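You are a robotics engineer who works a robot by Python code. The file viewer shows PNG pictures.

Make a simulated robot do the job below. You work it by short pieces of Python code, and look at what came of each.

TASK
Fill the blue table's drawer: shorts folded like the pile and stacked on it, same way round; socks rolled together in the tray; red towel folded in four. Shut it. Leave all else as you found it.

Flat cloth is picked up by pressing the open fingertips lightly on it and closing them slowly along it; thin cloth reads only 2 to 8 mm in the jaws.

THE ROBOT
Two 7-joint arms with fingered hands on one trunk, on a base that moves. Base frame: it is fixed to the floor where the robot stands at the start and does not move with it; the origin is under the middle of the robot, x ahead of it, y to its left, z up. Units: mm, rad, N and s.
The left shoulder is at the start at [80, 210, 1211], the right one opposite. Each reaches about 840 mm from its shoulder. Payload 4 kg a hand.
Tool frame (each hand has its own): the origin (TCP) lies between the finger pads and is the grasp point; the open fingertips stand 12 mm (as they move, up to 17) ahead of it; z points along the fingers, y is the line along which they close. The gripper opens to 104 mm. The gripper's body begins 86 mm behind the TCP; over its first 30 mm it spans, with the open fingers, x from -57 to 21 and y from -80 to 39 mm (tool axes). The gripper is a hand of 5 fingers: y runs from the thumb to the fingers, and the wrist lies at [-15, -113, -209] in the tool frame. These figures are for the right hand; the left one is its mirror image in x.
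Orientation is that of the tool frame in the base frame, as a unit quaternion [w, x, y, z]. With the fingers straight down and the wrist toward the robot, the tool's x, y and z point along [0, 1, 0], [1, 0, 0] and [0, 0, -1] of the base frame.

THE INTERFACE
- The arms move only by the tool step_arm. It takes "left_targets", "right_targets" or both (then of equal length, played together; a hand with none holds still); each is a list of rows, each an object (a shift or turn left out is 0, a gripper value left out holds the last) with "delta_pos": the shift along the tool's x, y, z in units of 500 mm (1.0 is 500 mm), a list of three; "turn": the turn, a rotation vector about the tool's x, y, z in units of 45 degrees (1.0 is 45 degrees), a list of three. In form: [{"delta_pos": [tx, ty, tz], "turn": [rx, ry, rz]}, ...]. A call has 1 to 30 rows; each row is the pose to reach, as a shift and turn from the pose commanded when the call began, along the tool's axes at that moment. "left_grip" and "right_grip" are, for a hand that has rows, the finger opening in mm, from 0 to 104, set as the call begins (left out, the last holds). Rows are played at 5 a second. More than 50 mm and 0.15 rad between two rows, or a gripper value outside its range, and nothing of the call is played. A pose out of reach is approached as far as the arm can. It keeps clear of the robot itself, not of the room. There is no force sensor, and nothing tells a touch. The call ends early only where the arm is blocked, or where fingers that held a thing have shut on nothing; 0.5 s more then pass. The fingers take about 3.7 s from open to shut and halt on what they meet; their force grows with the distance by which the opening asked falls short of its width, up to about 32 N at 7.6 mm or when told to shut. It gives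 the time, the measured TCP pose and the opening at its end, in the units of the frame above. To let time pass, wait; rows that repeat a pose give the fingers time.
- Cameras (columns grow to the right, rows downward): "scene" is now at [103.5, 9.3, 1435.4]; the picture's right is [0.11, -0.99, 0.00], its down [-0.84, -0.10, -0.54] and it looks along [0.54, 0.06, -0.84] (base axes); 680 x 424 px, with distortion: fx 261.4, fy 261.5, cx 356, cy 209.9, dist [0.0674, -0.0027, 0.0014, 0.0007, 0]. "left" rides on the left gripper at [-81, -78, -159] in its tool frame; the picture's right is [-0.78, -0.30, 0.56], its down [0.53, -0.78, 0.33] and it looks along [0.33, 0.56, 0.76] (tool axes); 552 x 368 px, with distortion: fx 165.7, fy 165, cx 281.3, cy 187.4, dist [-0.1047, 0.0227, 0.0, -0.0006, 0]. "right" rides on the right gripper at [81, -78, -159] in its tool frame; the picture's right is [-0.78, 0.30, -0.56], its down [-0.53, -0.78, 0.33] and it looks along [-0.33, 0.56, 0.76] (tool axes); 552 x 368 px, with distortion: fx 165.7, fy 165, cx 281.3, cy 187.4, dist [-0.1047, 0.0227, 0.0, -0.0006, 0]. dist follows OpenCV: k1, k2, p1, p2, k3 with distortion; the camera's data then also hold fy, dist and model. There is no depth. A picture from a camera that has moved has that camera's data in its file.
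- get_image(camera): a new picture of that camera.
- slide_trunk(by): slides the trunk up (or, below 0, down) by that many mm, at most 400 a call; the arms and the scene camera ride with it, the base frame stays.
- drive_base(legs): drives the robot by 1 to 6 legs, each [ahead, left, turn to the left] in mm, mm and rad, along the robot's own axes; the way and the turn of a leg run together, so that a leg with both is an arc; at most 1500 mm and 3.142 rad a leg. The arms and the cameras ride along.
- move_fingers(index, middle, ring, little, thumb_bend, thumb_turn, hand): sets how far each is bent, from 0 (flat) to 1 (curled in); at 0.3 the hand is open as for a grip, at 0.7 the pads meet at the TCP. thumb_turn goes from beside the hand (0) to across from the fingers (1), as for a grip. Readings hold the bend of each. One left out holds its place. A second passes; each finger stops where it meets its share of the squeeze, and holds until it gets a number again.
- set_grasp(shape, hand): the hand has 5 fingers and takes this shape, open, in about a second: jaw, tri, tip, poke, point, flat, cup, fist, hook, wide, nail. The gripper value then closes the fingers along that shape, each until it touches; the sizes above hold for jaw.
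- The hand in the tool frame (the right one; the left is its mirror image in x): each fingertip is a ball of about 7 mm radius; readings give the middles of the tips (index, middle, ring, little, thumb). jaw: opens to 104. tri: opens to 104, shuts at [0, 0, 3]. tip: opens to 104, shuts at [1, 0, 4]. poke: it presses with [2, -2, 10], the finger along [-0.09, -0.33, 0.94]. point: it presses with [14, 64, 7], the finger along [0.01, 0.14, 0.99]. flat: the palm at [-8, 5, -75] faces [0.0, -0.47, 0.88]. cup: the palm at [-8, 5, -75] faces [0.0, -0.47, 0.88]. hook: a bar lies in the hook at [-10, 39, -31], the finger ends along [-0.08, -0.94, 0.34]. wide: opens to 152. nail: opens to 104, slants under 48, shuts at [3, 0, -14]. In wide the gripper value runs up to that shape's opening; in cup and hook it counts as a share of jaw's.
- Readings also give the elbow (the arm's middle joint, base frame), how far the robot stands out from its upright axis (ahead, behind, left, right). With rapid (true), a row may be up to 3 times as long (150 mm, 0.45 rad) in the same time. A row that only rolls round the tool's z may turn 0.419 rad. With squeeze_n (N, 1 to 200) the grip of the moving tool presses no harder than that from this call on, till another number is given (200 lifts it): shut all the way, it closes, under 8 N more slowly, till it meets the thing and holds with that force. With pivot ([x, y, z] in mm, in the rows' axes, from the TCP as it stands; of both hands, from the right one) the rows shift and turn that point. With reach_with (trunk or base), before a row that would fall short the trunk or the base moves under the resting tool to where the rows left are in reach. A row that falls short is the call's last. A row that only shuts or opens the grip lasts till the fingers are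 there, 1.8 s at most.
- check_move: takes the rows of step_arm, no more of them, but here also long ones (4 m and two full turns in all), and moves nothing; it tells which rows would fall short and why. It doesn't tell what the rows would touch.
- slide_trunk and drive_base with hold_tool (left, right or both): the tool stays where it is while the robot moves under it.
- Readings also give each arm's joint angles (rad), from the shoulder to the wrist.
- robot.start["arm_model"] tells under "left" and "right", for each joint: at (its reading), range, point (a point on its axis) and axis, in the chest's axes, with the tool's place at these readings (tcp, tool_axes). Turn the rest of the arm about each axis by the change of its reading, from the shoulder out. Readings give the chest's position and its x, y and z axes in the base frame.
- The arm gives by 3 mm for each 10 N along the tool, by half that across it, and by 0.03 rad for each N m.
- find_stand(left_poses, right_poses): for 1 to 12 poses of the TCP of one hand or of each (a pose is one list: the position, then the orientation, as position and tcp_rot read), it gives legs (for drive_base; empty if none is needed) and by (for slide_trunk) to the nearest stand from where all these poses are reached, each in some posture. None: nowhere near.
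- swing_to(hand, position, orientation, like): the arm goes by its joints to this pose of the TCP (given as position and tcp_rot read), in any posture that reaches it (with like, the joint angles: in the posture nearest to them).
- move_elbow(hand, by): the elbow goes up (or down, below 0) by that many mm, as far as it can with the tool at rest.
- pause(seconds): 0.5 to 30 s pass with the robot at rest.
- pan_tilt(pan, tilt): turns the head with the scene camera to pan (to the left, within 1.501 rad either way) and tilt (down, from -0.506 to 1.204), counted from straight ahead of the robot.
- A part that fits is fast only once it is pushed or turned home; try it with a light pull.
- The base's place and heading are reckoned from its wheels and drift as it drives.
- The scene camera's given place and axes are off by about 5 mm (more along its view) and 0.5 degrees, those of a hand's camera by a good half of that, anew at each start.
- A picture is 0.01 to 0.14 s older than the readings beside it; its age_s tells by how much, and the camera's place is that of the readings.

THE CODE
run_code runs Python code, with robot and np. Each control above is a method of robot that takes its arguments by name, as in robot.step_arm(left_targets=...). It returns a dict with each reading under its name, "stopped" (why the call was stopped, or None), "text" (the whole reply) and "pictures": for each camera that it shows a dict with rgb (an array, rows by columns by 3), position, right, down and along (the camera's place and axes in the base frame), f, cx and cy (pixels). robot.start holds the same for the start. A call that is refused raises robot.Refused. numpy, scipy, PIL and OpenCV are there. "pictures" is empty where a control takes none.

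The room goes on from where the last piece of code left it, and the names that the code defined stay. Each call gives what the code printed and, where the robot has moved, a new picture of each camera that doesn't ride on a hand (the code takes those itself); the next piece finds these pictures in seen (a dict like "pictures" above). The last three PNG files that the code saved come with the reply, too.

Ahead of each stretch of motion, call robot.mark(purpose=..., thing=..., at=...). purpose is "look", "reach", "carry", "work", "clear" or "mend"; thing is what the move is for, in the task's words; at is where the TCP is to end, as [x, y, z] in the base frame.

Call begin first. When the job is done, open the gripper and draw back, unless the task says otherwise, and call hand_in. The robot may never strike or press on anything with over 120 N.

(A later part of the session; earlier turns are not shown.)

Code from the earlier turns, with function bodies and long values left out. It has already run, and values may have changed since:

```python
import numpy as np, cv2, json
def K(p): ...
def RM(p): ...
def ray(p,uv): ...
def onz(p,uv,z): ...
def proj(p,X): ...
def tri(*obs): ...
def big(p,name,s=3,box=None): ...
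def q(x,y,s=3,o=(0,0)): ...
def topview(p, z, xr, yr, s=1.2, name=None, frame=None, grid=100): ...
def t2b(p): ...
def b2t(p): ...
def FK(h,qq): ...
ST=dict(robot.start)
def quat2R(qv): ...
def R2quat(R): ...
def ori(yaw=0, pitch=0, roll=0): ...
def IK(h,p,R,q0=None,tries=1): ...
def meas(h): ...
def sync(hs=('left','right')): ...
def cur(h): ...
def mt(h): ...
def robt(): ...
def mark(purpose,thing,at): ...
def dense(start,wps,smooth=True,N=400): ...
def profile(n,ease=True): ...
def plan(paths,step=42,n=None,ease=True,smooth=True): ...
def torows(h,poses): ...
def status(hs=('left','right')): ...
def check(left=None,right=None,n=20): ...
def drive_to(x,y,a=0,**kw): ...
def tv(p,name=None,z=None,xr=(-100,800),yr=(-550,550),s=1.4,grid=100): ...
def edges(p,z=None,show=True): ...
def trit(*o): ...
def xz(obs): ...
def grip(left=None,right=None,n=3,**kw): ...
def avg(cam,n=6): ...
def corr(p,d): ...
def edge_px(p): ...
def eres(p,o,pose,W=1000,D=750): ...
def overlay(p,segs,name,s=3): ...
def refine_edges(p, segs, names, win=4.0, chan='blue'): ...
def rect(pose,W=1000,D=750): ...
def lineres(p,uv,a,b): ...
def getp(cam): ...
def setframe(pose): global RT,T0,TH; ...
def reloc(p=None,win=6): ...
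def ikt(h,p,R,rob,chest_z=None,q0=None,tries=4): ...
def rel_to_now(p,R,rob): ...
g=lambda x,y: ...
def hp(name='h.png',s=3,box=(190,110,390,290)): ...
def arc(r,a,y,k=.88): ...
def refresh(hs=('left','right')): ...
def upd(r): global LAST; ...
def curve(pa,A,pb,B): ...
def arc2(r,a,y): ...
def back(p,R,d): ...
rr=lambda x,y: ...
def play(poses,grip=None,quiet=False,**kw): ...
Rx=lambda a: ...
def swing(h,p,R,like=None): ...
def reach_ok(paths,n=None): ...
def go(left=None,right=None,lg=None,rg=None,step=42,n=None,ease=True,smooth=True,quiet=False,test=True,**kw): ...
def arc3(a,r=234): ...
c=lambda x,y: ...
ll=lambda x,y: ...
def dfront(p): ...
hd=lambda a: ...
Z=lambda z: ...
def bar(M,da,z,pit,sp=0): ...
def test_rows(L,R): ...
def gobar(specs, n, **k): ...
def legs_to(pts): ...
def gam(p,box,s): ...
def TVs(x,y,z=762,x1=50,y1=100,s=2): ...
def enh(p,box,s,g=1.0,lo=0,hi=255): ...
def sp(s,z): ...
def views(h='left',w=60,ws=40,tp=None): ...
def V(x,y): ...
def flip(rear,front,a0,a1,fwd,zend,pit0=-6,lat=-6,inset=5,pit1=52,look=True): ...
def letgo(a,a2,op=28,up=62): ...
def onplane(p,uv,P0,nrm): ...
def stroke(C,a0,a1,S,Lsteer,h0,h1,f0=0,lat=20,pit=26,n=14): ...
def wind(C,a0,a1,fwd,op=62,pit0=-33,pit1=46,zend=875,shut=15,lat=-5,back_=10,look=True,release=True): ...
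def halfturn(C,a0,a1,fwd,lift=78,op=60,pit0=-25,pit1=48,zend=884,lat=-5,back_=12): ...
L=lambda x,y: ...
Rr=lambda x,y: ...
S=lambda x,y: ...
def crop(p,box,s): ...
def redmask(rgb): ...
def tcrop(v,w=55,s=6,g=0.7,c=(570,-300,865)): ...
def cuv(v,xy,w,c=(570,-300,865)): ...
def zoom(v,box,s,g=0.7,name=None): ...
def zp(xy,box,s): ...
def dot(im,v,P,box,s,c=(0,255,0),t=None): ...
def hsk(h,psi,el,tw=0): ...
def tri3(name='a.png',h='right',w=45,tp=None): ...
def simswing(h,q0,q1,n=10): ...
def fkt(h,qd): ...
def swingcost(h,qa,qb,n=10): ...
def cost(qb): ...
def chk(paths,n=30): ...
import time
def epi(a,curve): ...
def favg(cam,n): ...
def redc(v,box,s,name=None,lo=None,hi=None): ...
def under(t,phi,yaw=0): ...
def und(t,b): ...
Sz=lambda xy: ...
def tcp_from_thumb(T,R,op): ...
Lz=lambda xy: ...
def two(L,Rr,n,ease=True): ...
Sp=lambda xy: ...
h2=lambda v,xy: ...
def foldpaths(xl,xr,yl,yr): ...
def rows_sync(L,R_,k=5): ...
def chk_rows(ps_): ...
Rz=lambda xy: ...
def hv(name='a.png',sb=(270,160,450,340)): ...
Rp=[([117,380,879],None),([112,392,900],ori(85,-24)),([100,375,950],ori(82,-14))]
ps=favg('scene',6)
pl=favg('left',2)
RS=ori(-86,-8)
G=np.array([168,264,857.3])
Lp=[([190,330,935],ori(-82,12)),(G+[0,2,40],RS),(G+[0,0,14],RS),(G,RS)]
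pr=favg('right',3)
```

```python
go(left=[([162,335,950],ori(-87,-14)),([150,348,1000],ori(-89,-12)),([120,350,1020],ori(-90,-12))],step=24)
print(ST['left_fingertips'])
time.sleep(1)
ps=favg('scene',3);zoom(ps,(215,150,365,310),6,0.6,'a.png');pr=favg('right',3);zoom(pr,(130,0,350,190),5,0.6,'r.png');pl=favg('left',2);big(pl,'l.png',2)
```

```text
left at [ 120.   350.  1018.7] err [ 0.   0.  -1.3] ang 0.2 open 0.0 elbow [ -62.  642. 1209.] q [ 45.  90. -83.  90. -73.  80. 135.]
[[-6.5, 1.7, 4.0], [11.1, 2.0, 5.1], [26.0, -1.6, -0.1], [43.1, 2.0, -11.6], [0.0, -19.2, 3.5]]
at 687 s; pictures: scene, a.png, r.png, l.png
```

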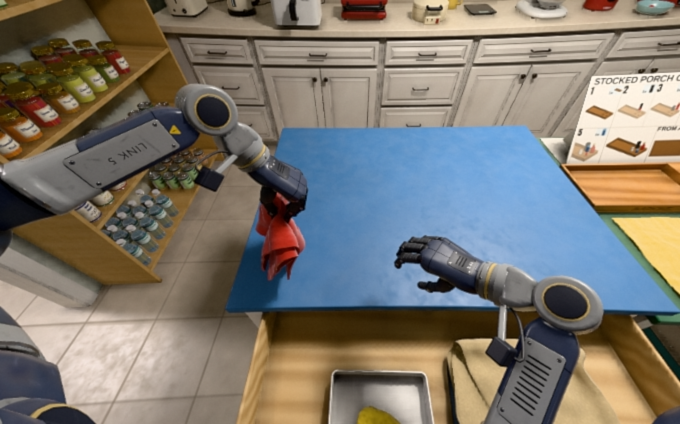

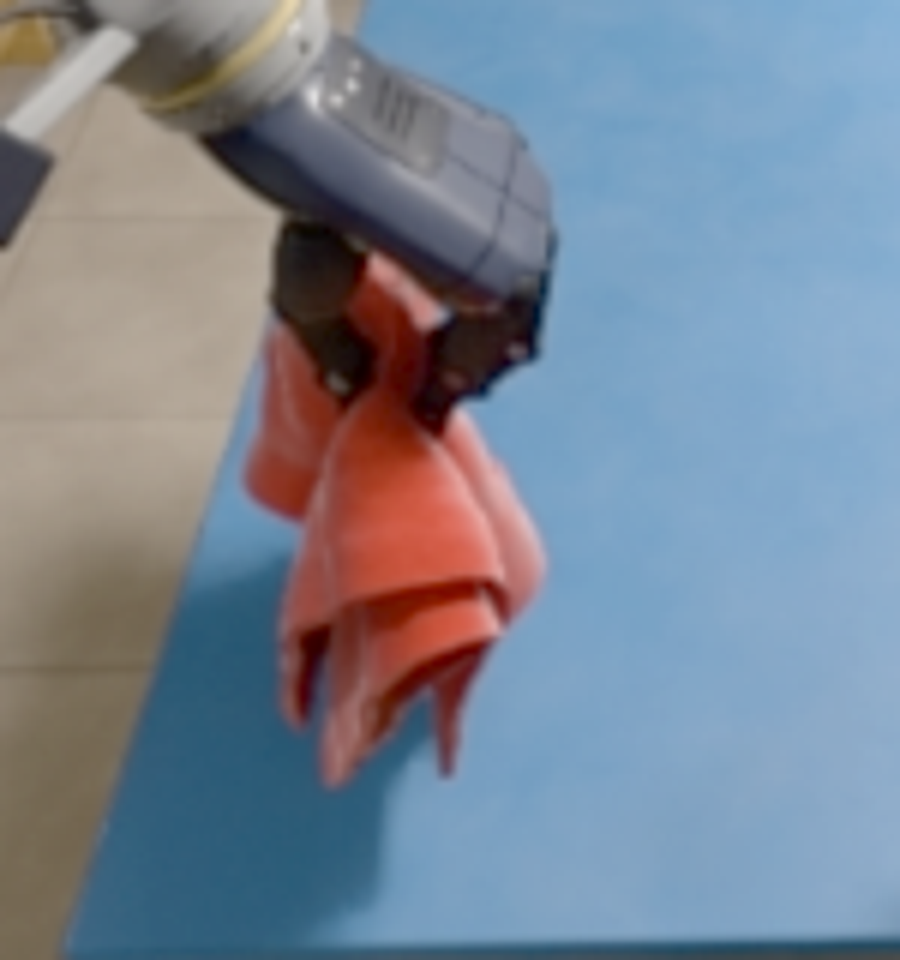

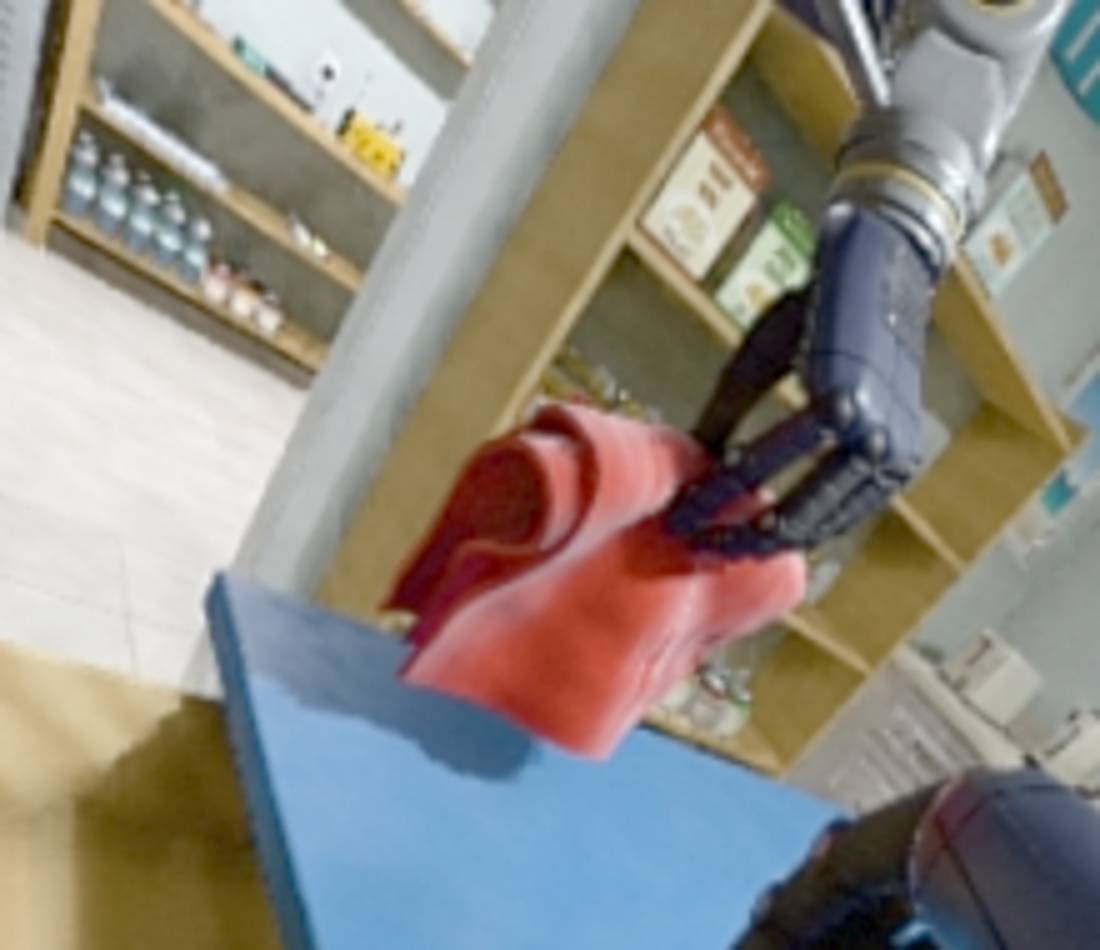

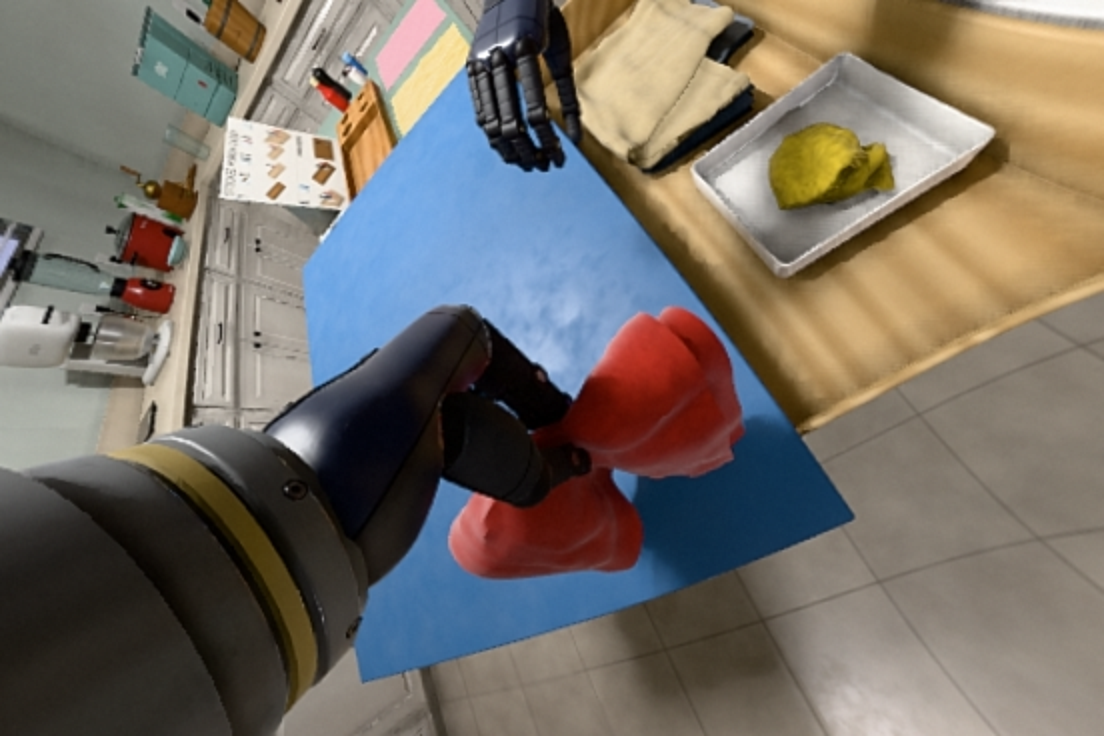

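```python
r=upd(robot.drive_base(legs=legs_to([(-470,205,-0.01),(-606,160,0)])));sync();print(r['stopped'])
upd(robot.pan_tilt(pan=0.0,tilt=1.05))
ps=reloc(win=10);sync();status()
ps=favg('scene',4);big(ps,'a.png',2)
tv(ps,'b.png',z=767,xr=(-400,50),yr=(0,480),s=2,grid=50)
pl=favg('left',2);big(pl,'l.png',2)
```

```text
None
reloc [-3.5102, -0.1008, 0.0022] {'front': 65, 'right': 74, 'back': 74, 'left': 56} res 0.1
robot [-600.465, 159.524, 0.005]
left at [-142.8  311.4 1018.2] err [0. 0. 0.] ang 0.0 open 0.0 elbow [-333.  599. 1209.] q [ 45.  90. -83.  90. -73.  80. 135.]
right at [-236.    49.4  958.7] err [0. 0. 0.] ang 0.0 open 46.5 elbow [-552.   12.  918.] q [ 81. -10. -55. 128.  56. -99. -59.]
at 692 s; pictures: scene, a.png, b.png, l.png
```

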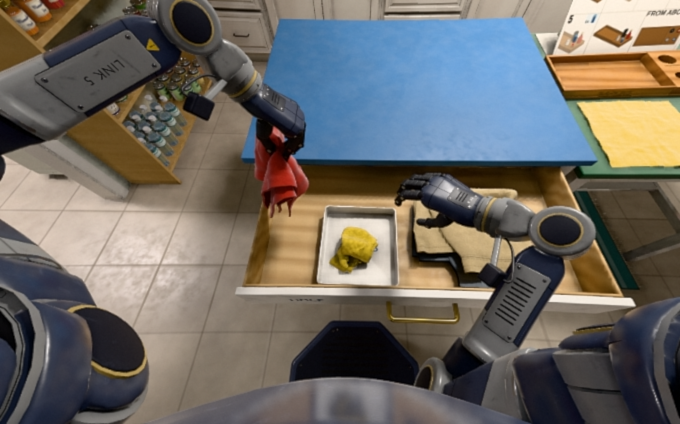

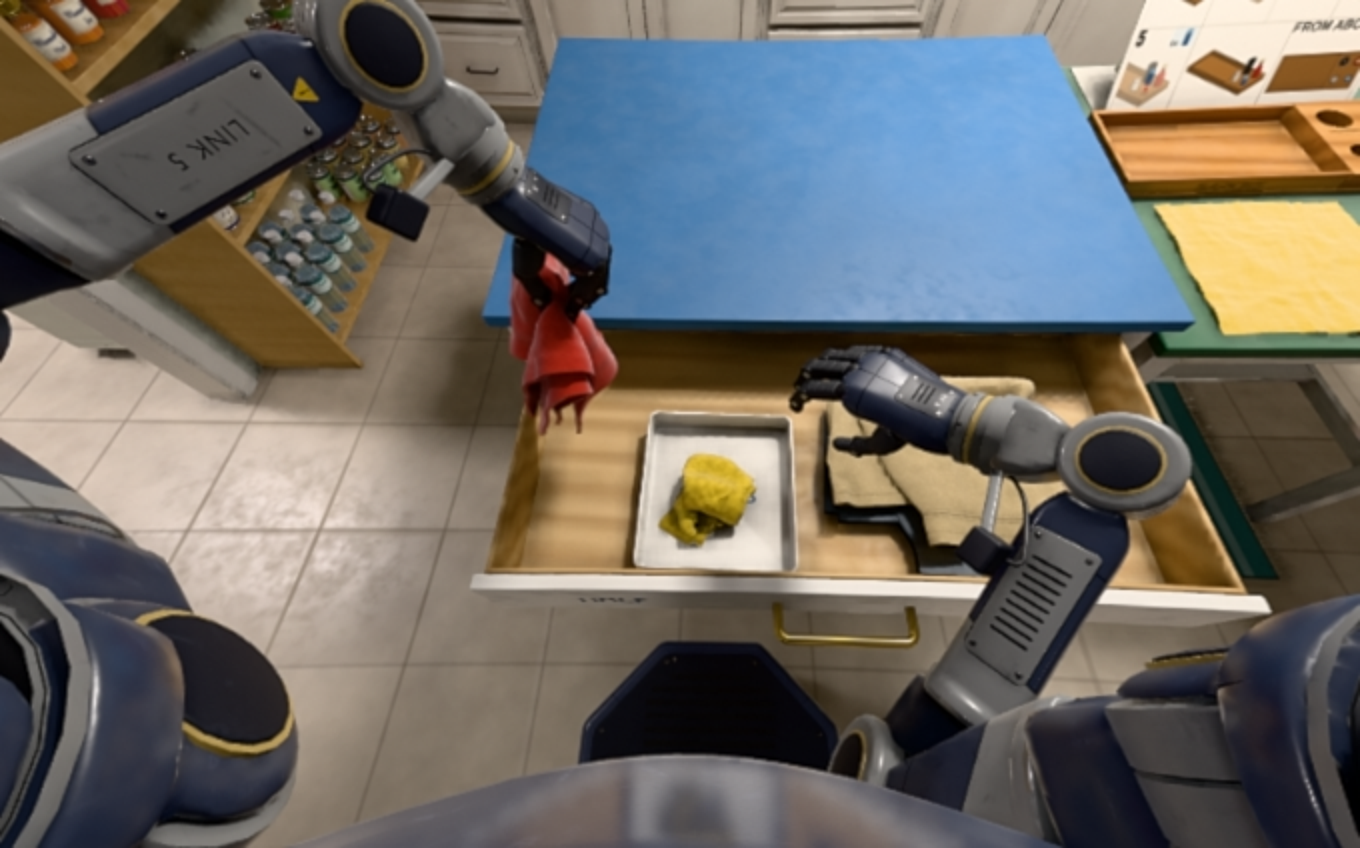

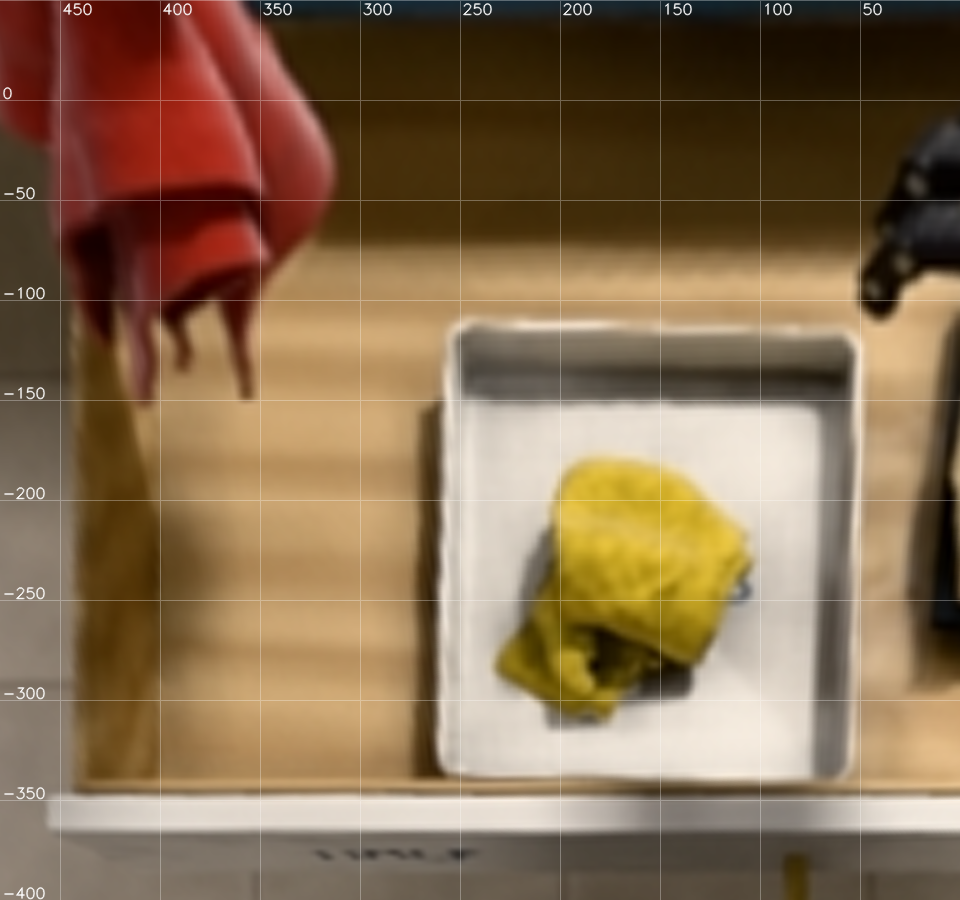

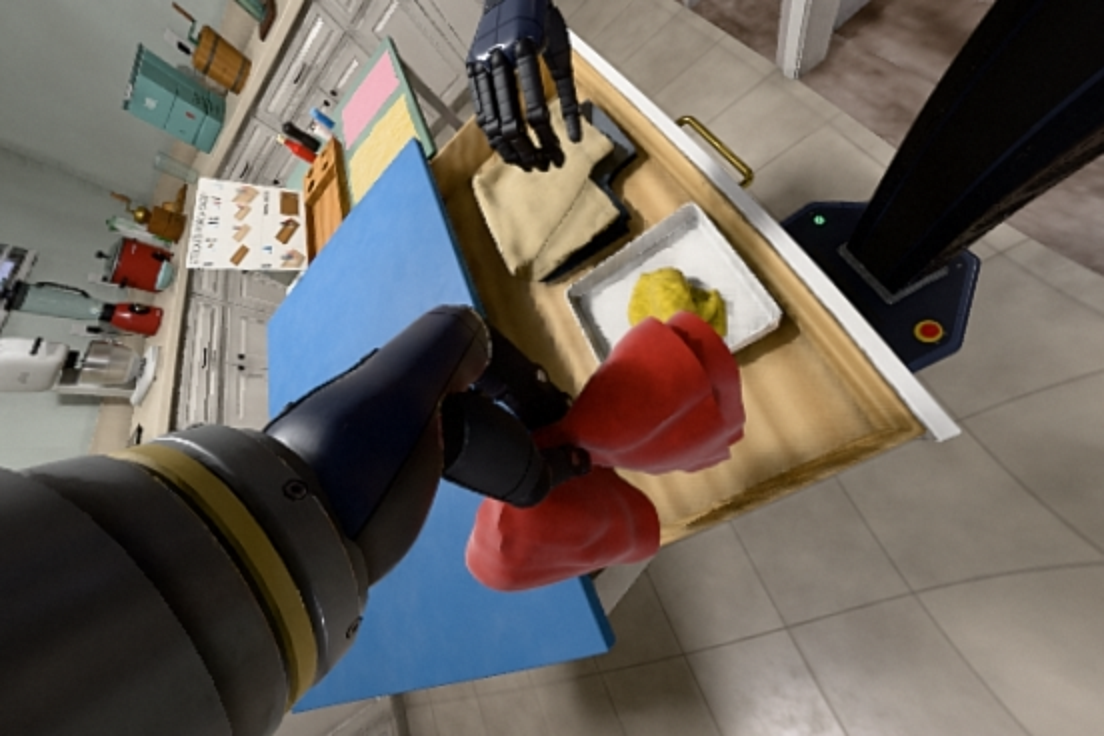

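```python
mark('carry','red towel',[-95,305,745])
Lp=[([-135,410,990],ori(-90,-12)),([-130,452,935],ori(-90,-12)),([-128,432,885],ori(-90,-18)),([-126,385,845],ori(-90,-24)),([-122,335,800],ori(-90,-28))]
print(chk({'left':Lp+[([-90,305,745],ori(-90,-12))]}))
go(left=Lp,step=26)
ps=favg('scene',4);zoom(ps,(220,130,380,300),6,0.6,'a.png');pl=favg('left',2);zoom(pl,(0,0,552,368),2,0.7,'l.png');pr=favg('right',2);zoom(pr,(0,0,552,368),2,0.7,'r.png')
```

```text
OK
left at [-121.8  334.8  799.8] err [ 0.2 -0.2 -0.2] ang 0.2 open 0.0 elbow [-304.  549. 1122.] q [  34.   72. -103.   74.  -98.   67.  131.]
at 696 s; pictures: scene, a.png, l.png, r.png
```

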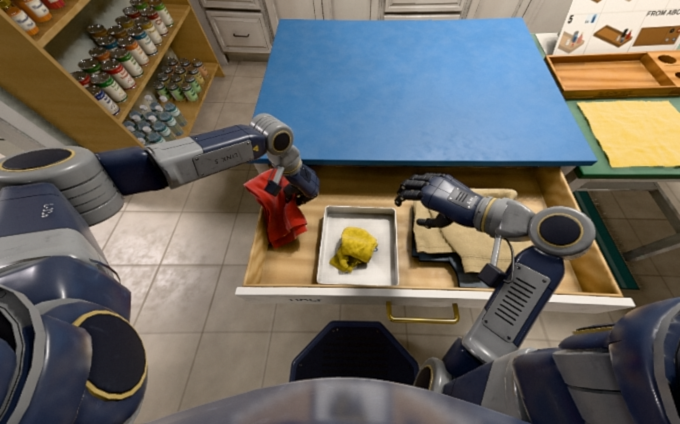

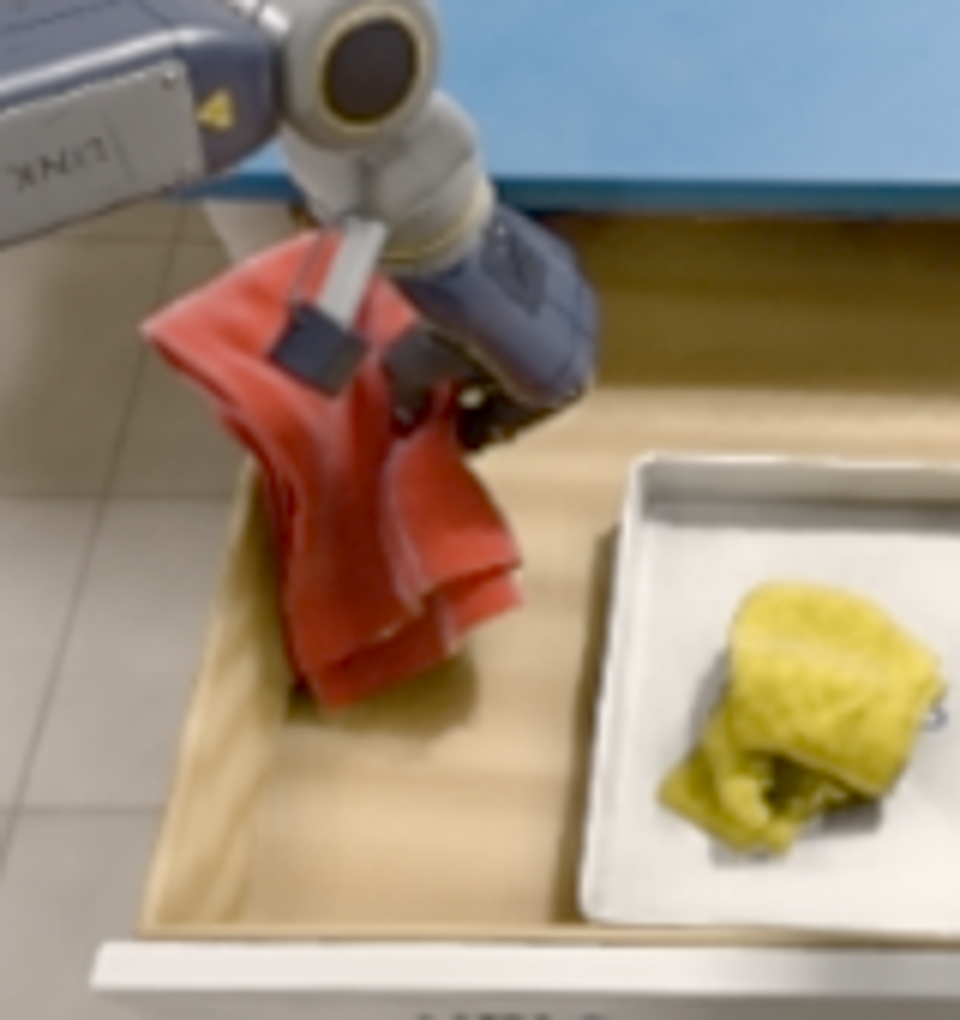

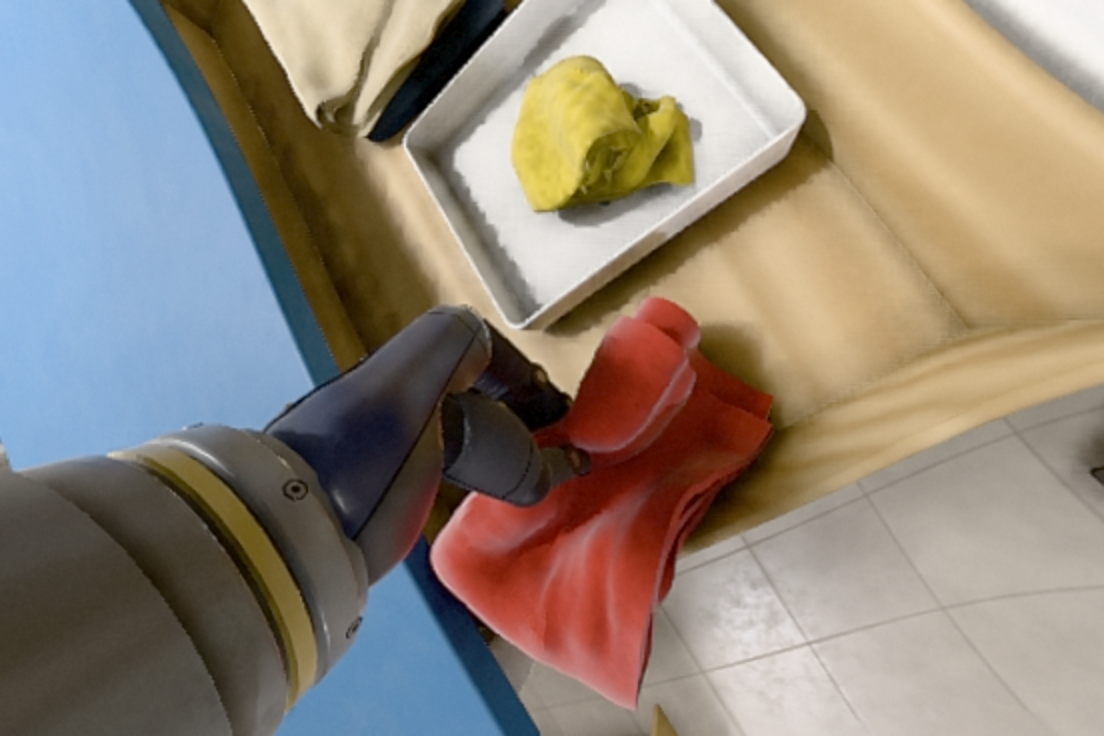

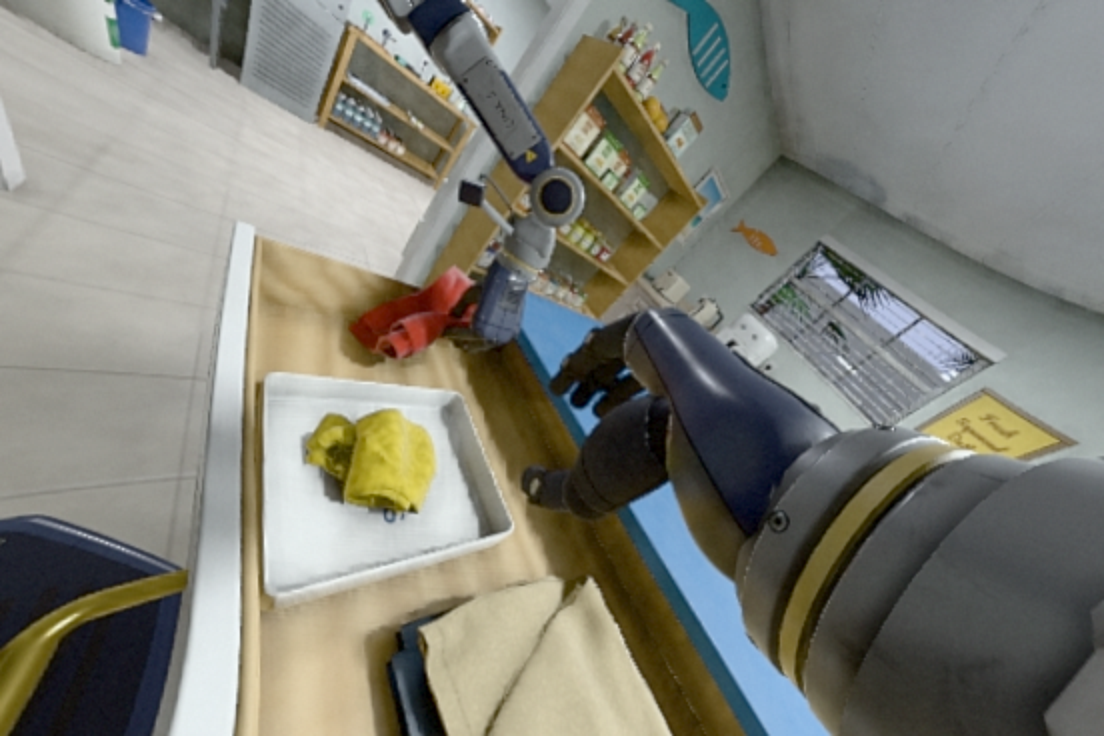

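```python
Lp=[([-116,305,790],ori(-97,-24)),([-108,285,778],ori(-102,-18))]
go(left=Lp,step=16)
ps=favg('scene',4);zoom(ps,(220,130,380,300),6,0.6,'a.png');pl=favg('left',2);zoom(pl,(0,0,552,368),2,0.7,'l.png');pr=favg('right',2);zoom(pr,(140,100,300,230),6,0.7,'r.png')
```

```text
left at [-108.1  284.9  777.8] err [-0.1 -0.1 -0.2] ang 0.2 open 0.0 elbow [-297.  523. 1094.] q [ 29.  67. -98.  65. -90.  65. 111.]
at 698 s; pictures: scene, a.png, l.png, r.png
```

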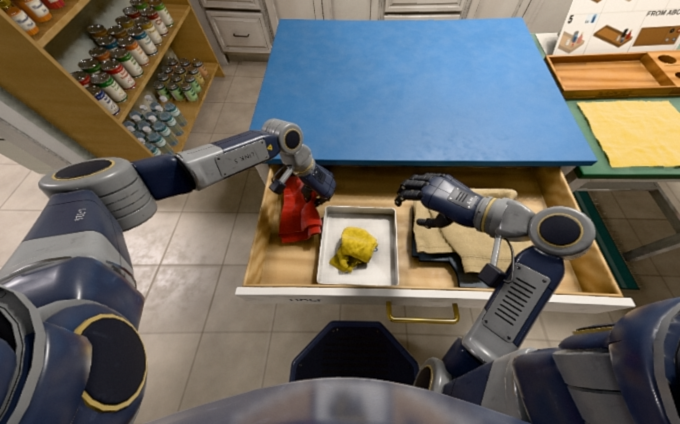

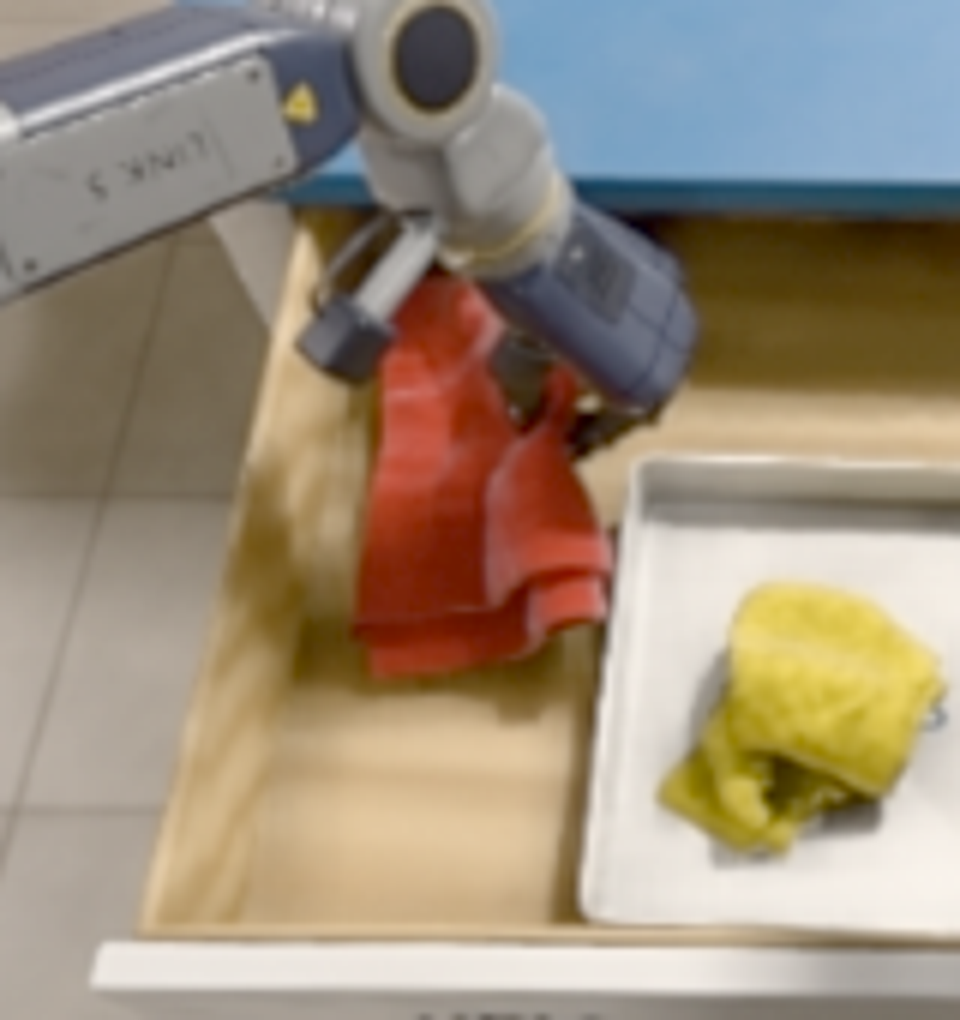

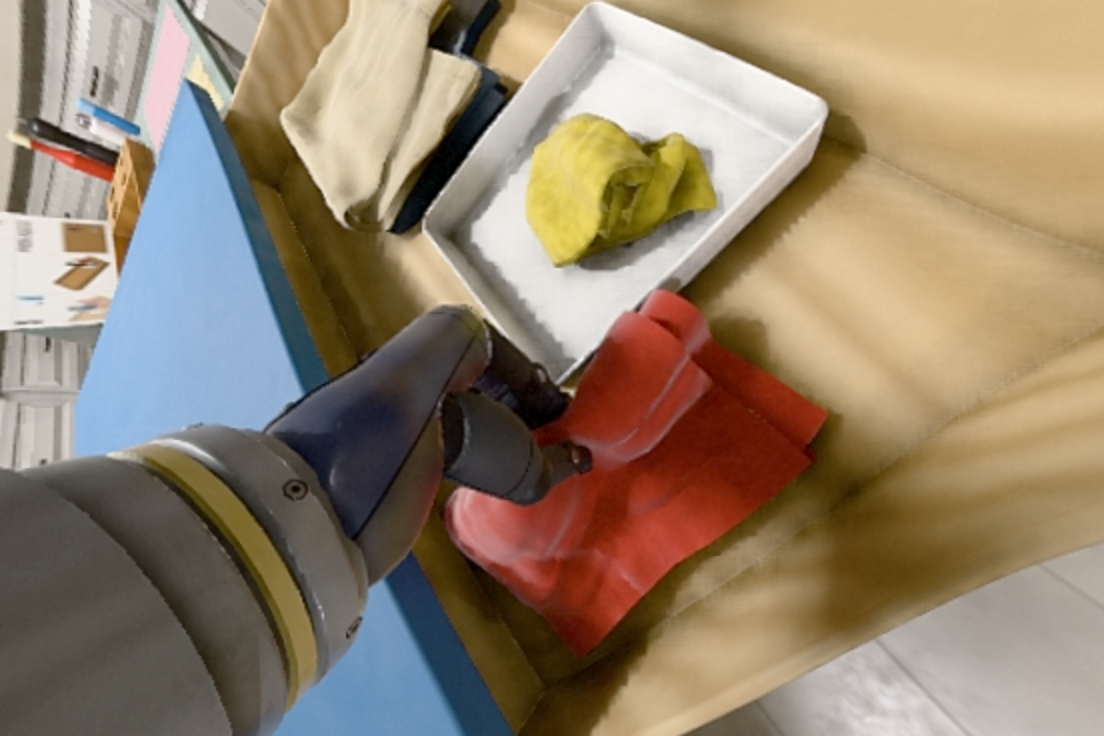

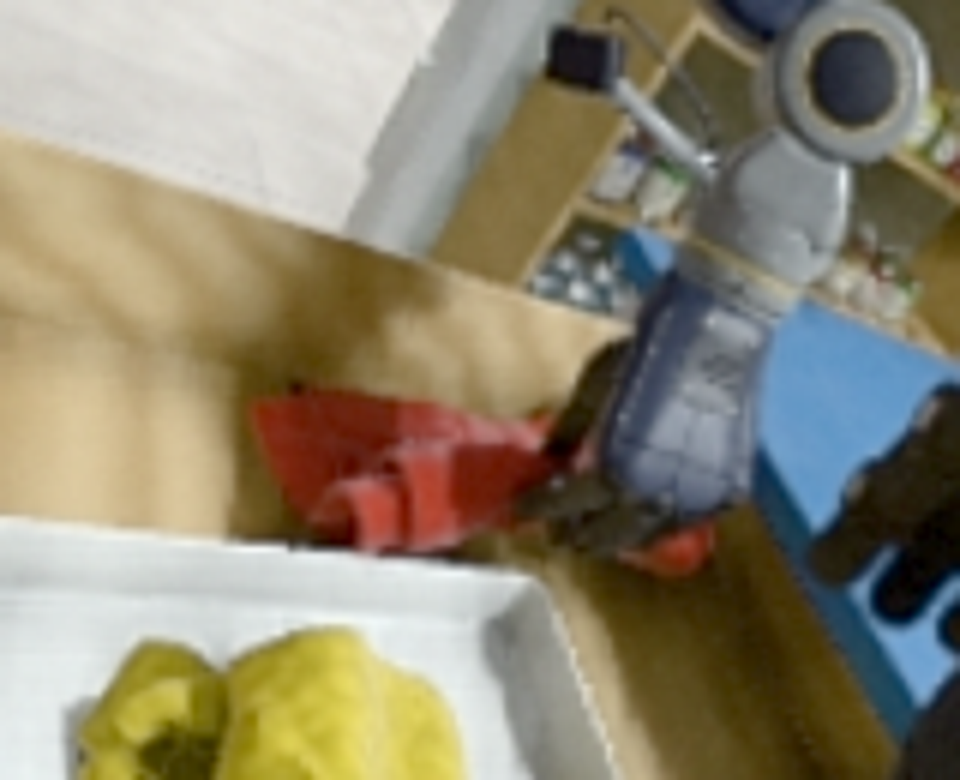

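```python
Lp=[([-96,296,760],ori(-100,-13)),([-86,301,742],ori(-97,-8))]
go(left=Lp,step=14)
ps=favg('scene',4);zoom(ps,(220,130,380,300),6,0.6,'a.png');pl=favg('left',2);zoom(pl,(0,0,552,368),2,0.7,'l.png')
```

```text
left at [-85.8 301.  744. ] err [0.2 0.  2. ] ang 0.2 open 0.0 elbow [-312.  519. 1063.] q [ 30.  60. -92.  51. -82.  64.  96.]
at 700 s; pictures: scene, a.png, l.png
```

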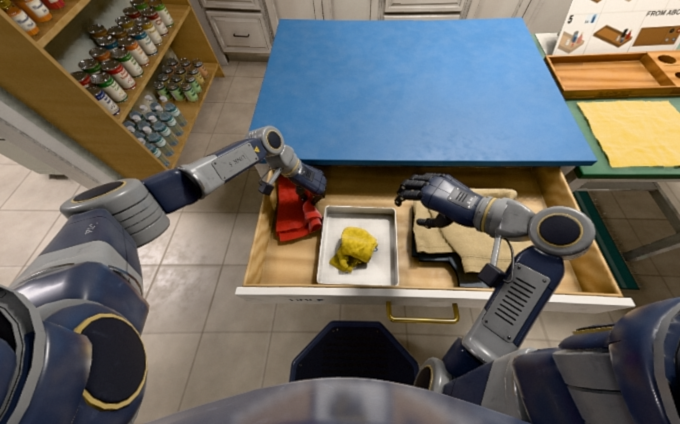

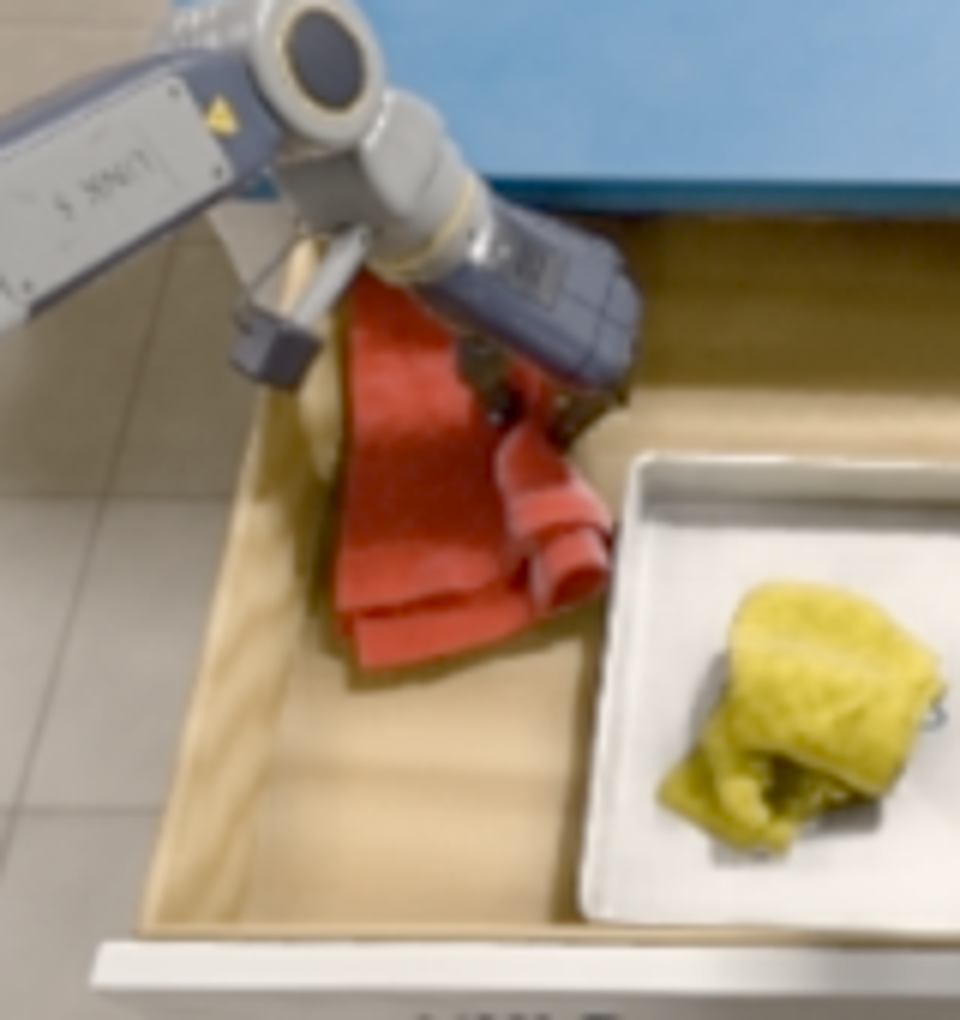

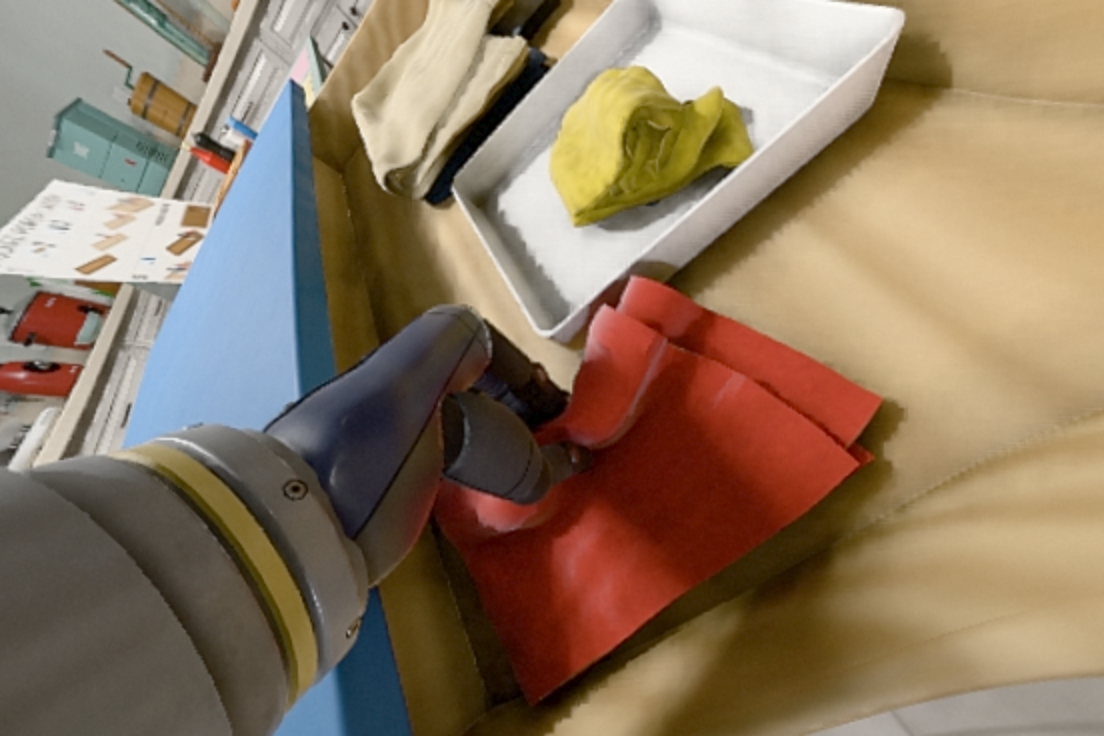

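```python
go(left=[([-83,313,746],ori(-93,-8))],n=3)
mark('clear','red towel',[-150,330,900])
go(left=[([-83,293,750],ori(-93,-6))],lg=58,n=9,ease=False)
pl=favg('left',2);zoom(pl,(0,0,552,368),2,0.7,'l.png')
go(left=[([-84,290,790],ori(-92,-4)),([-110,300,860],ori(-85,5)),([-170,330,905],ori(-65,22))],step=30)
ps=favg('scene',5);tv(ps,'b.png',z=738,xr=(-360,100),yr=(180,480),s=2.4,grid=50);pl=favg('left',2);zoom(pl,(0,0,552,368),2,0.6,'l2.png')
```

```text
left at [-82.6 312.7 746.6] err [ 0.4 -0.3  0.6] ang 0.2 open 0.0 elbow [-319.  528. 1064.] q [ 32.  60. -92.  52. -82.  63.  98.]
left at [-82.9 293.1 750.1] err [0.1 0.1 0.1] ang 0.3 open 59.0 elbow [-316.  523. 1062.] q [ 31.  60. -92.  52. -81.  62.  99.]
left at [-169.7  330.1  906. ] err [0.3 0.1 1. ] ang 0.3 open 59.0 elbow [-515.  609. 1029.] q [ 82.  52. -94. 100. -79.  56. 119.]
at 706 s; pictures: scene, l.png, b.png, l2.png
```

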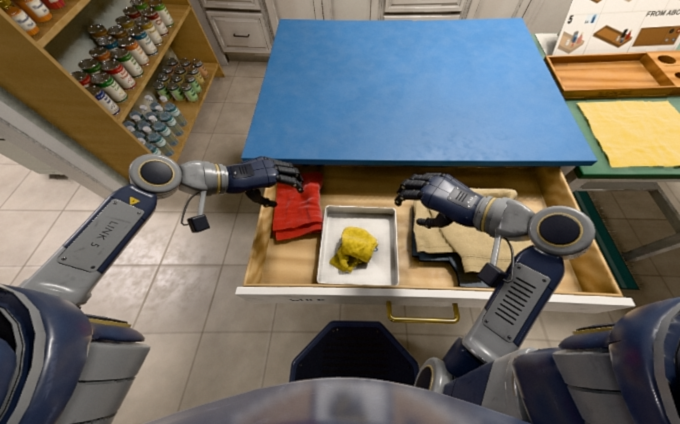

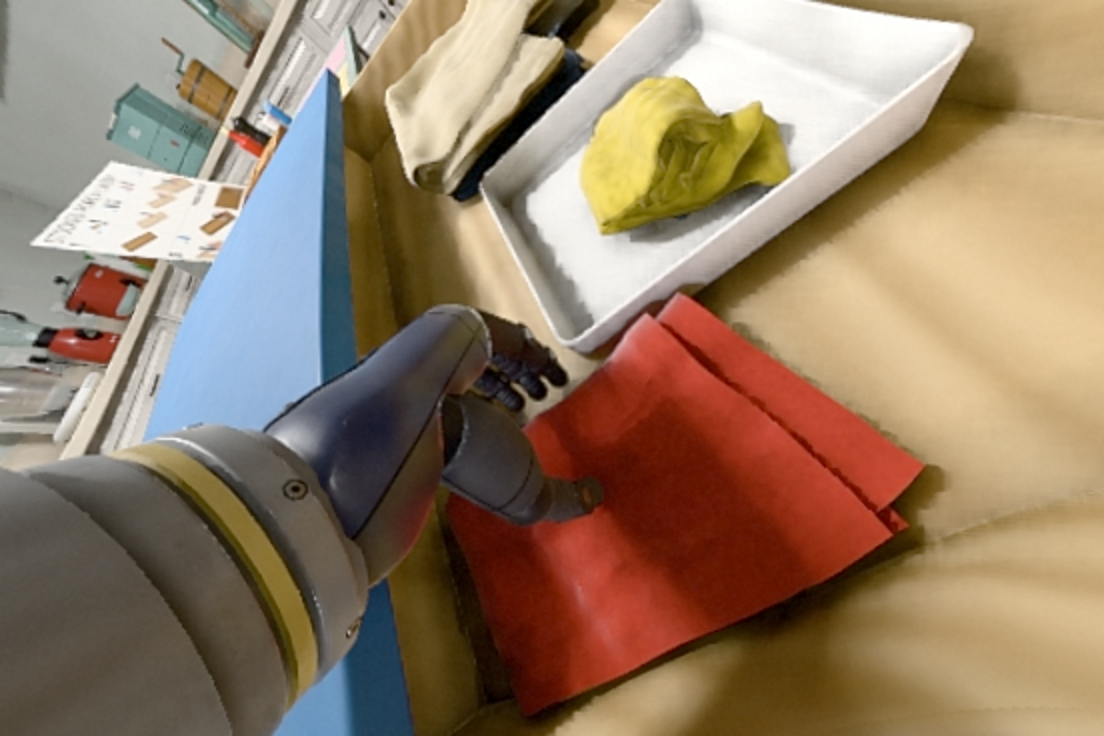

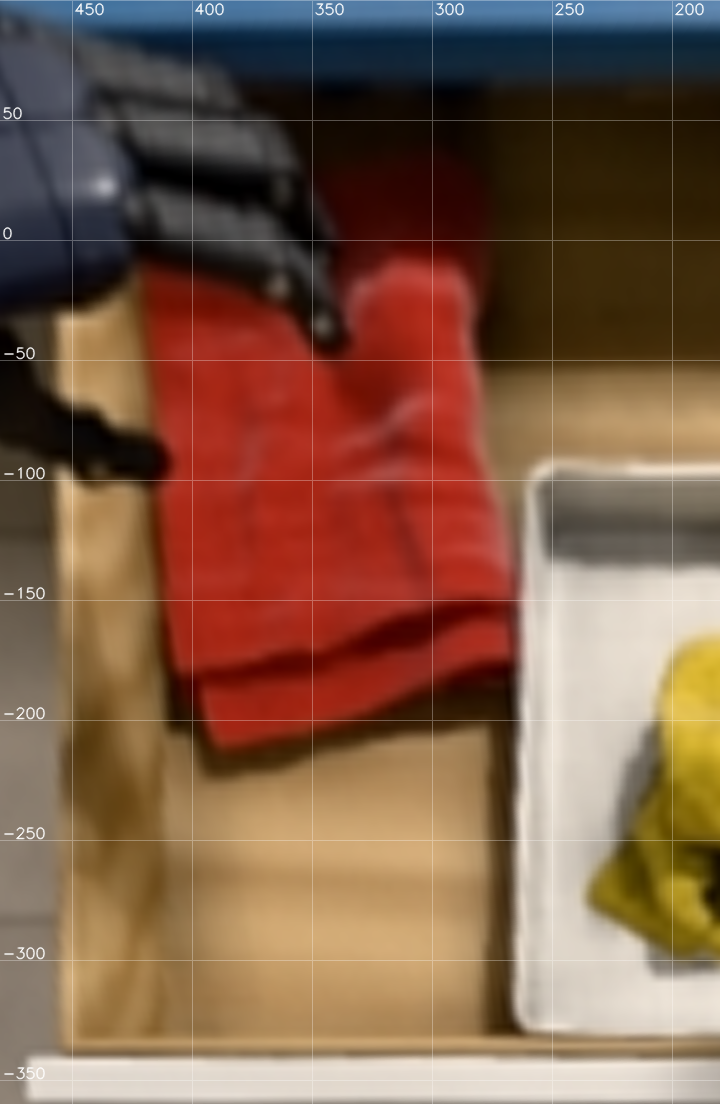

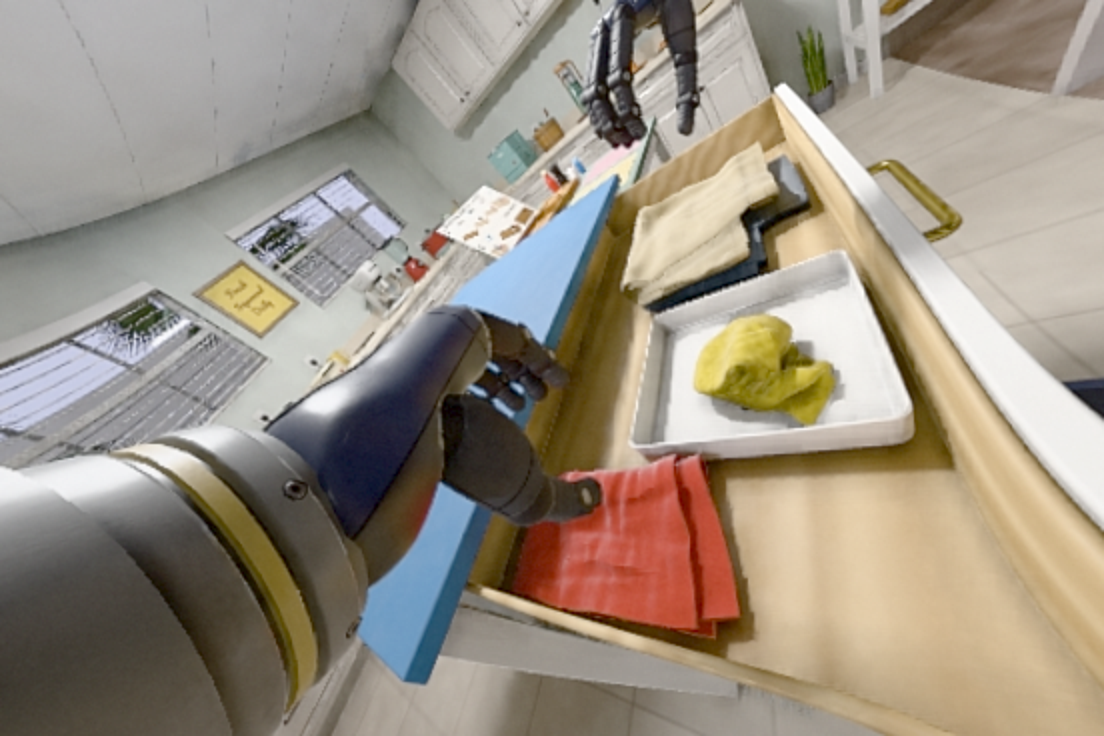

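```python
pl=favg('left',4);pr=favg('right',4);ps=favg('scene',4)
zoom(pr,(60,60,330,368),4,0.6,'r.png');zoom(pl,(290,50,500,240),5,0.7,'l.png')
print('bar',[b2t(onz(ps,(u/2-.5,v/2-.5),758)).round() for u,v in ((800,639),(850,641),(895,642))])
print('front top outer',[b2t(onz(ps,(u/2-.5,v/2-.5),813)).round() for u,v in ((472,589),(1270,614))])
bx_=-412
Rp=[([-380,20,915],ori(25,48)),([bx_-78,12,808],ori(0,60)),([bx_+8,12,753],ori(0,60))]
print(chk({'right':Rp}), chk({'right':Rp+[([3,12,753],ori(0,60))]}))
```

```text
bar [array([-416.,   56.,  758.]), array([-417.,   -3.,  758.]), array([-416.,  -55.,  758.])]
front top outer [array([-375.,  433.,  813.]), array([-377., -432.,  813.])]
(row 18: the arm would meet the robot's body; short by 4.0 mm and 0.017 rad; another posture of the arm reache (row 10: the arm would meet the robot's body; short by 12.0 mm and 0.035 rad; another posture of the arm reach
at 706 s; pictures: scene, r.png, l.png
```

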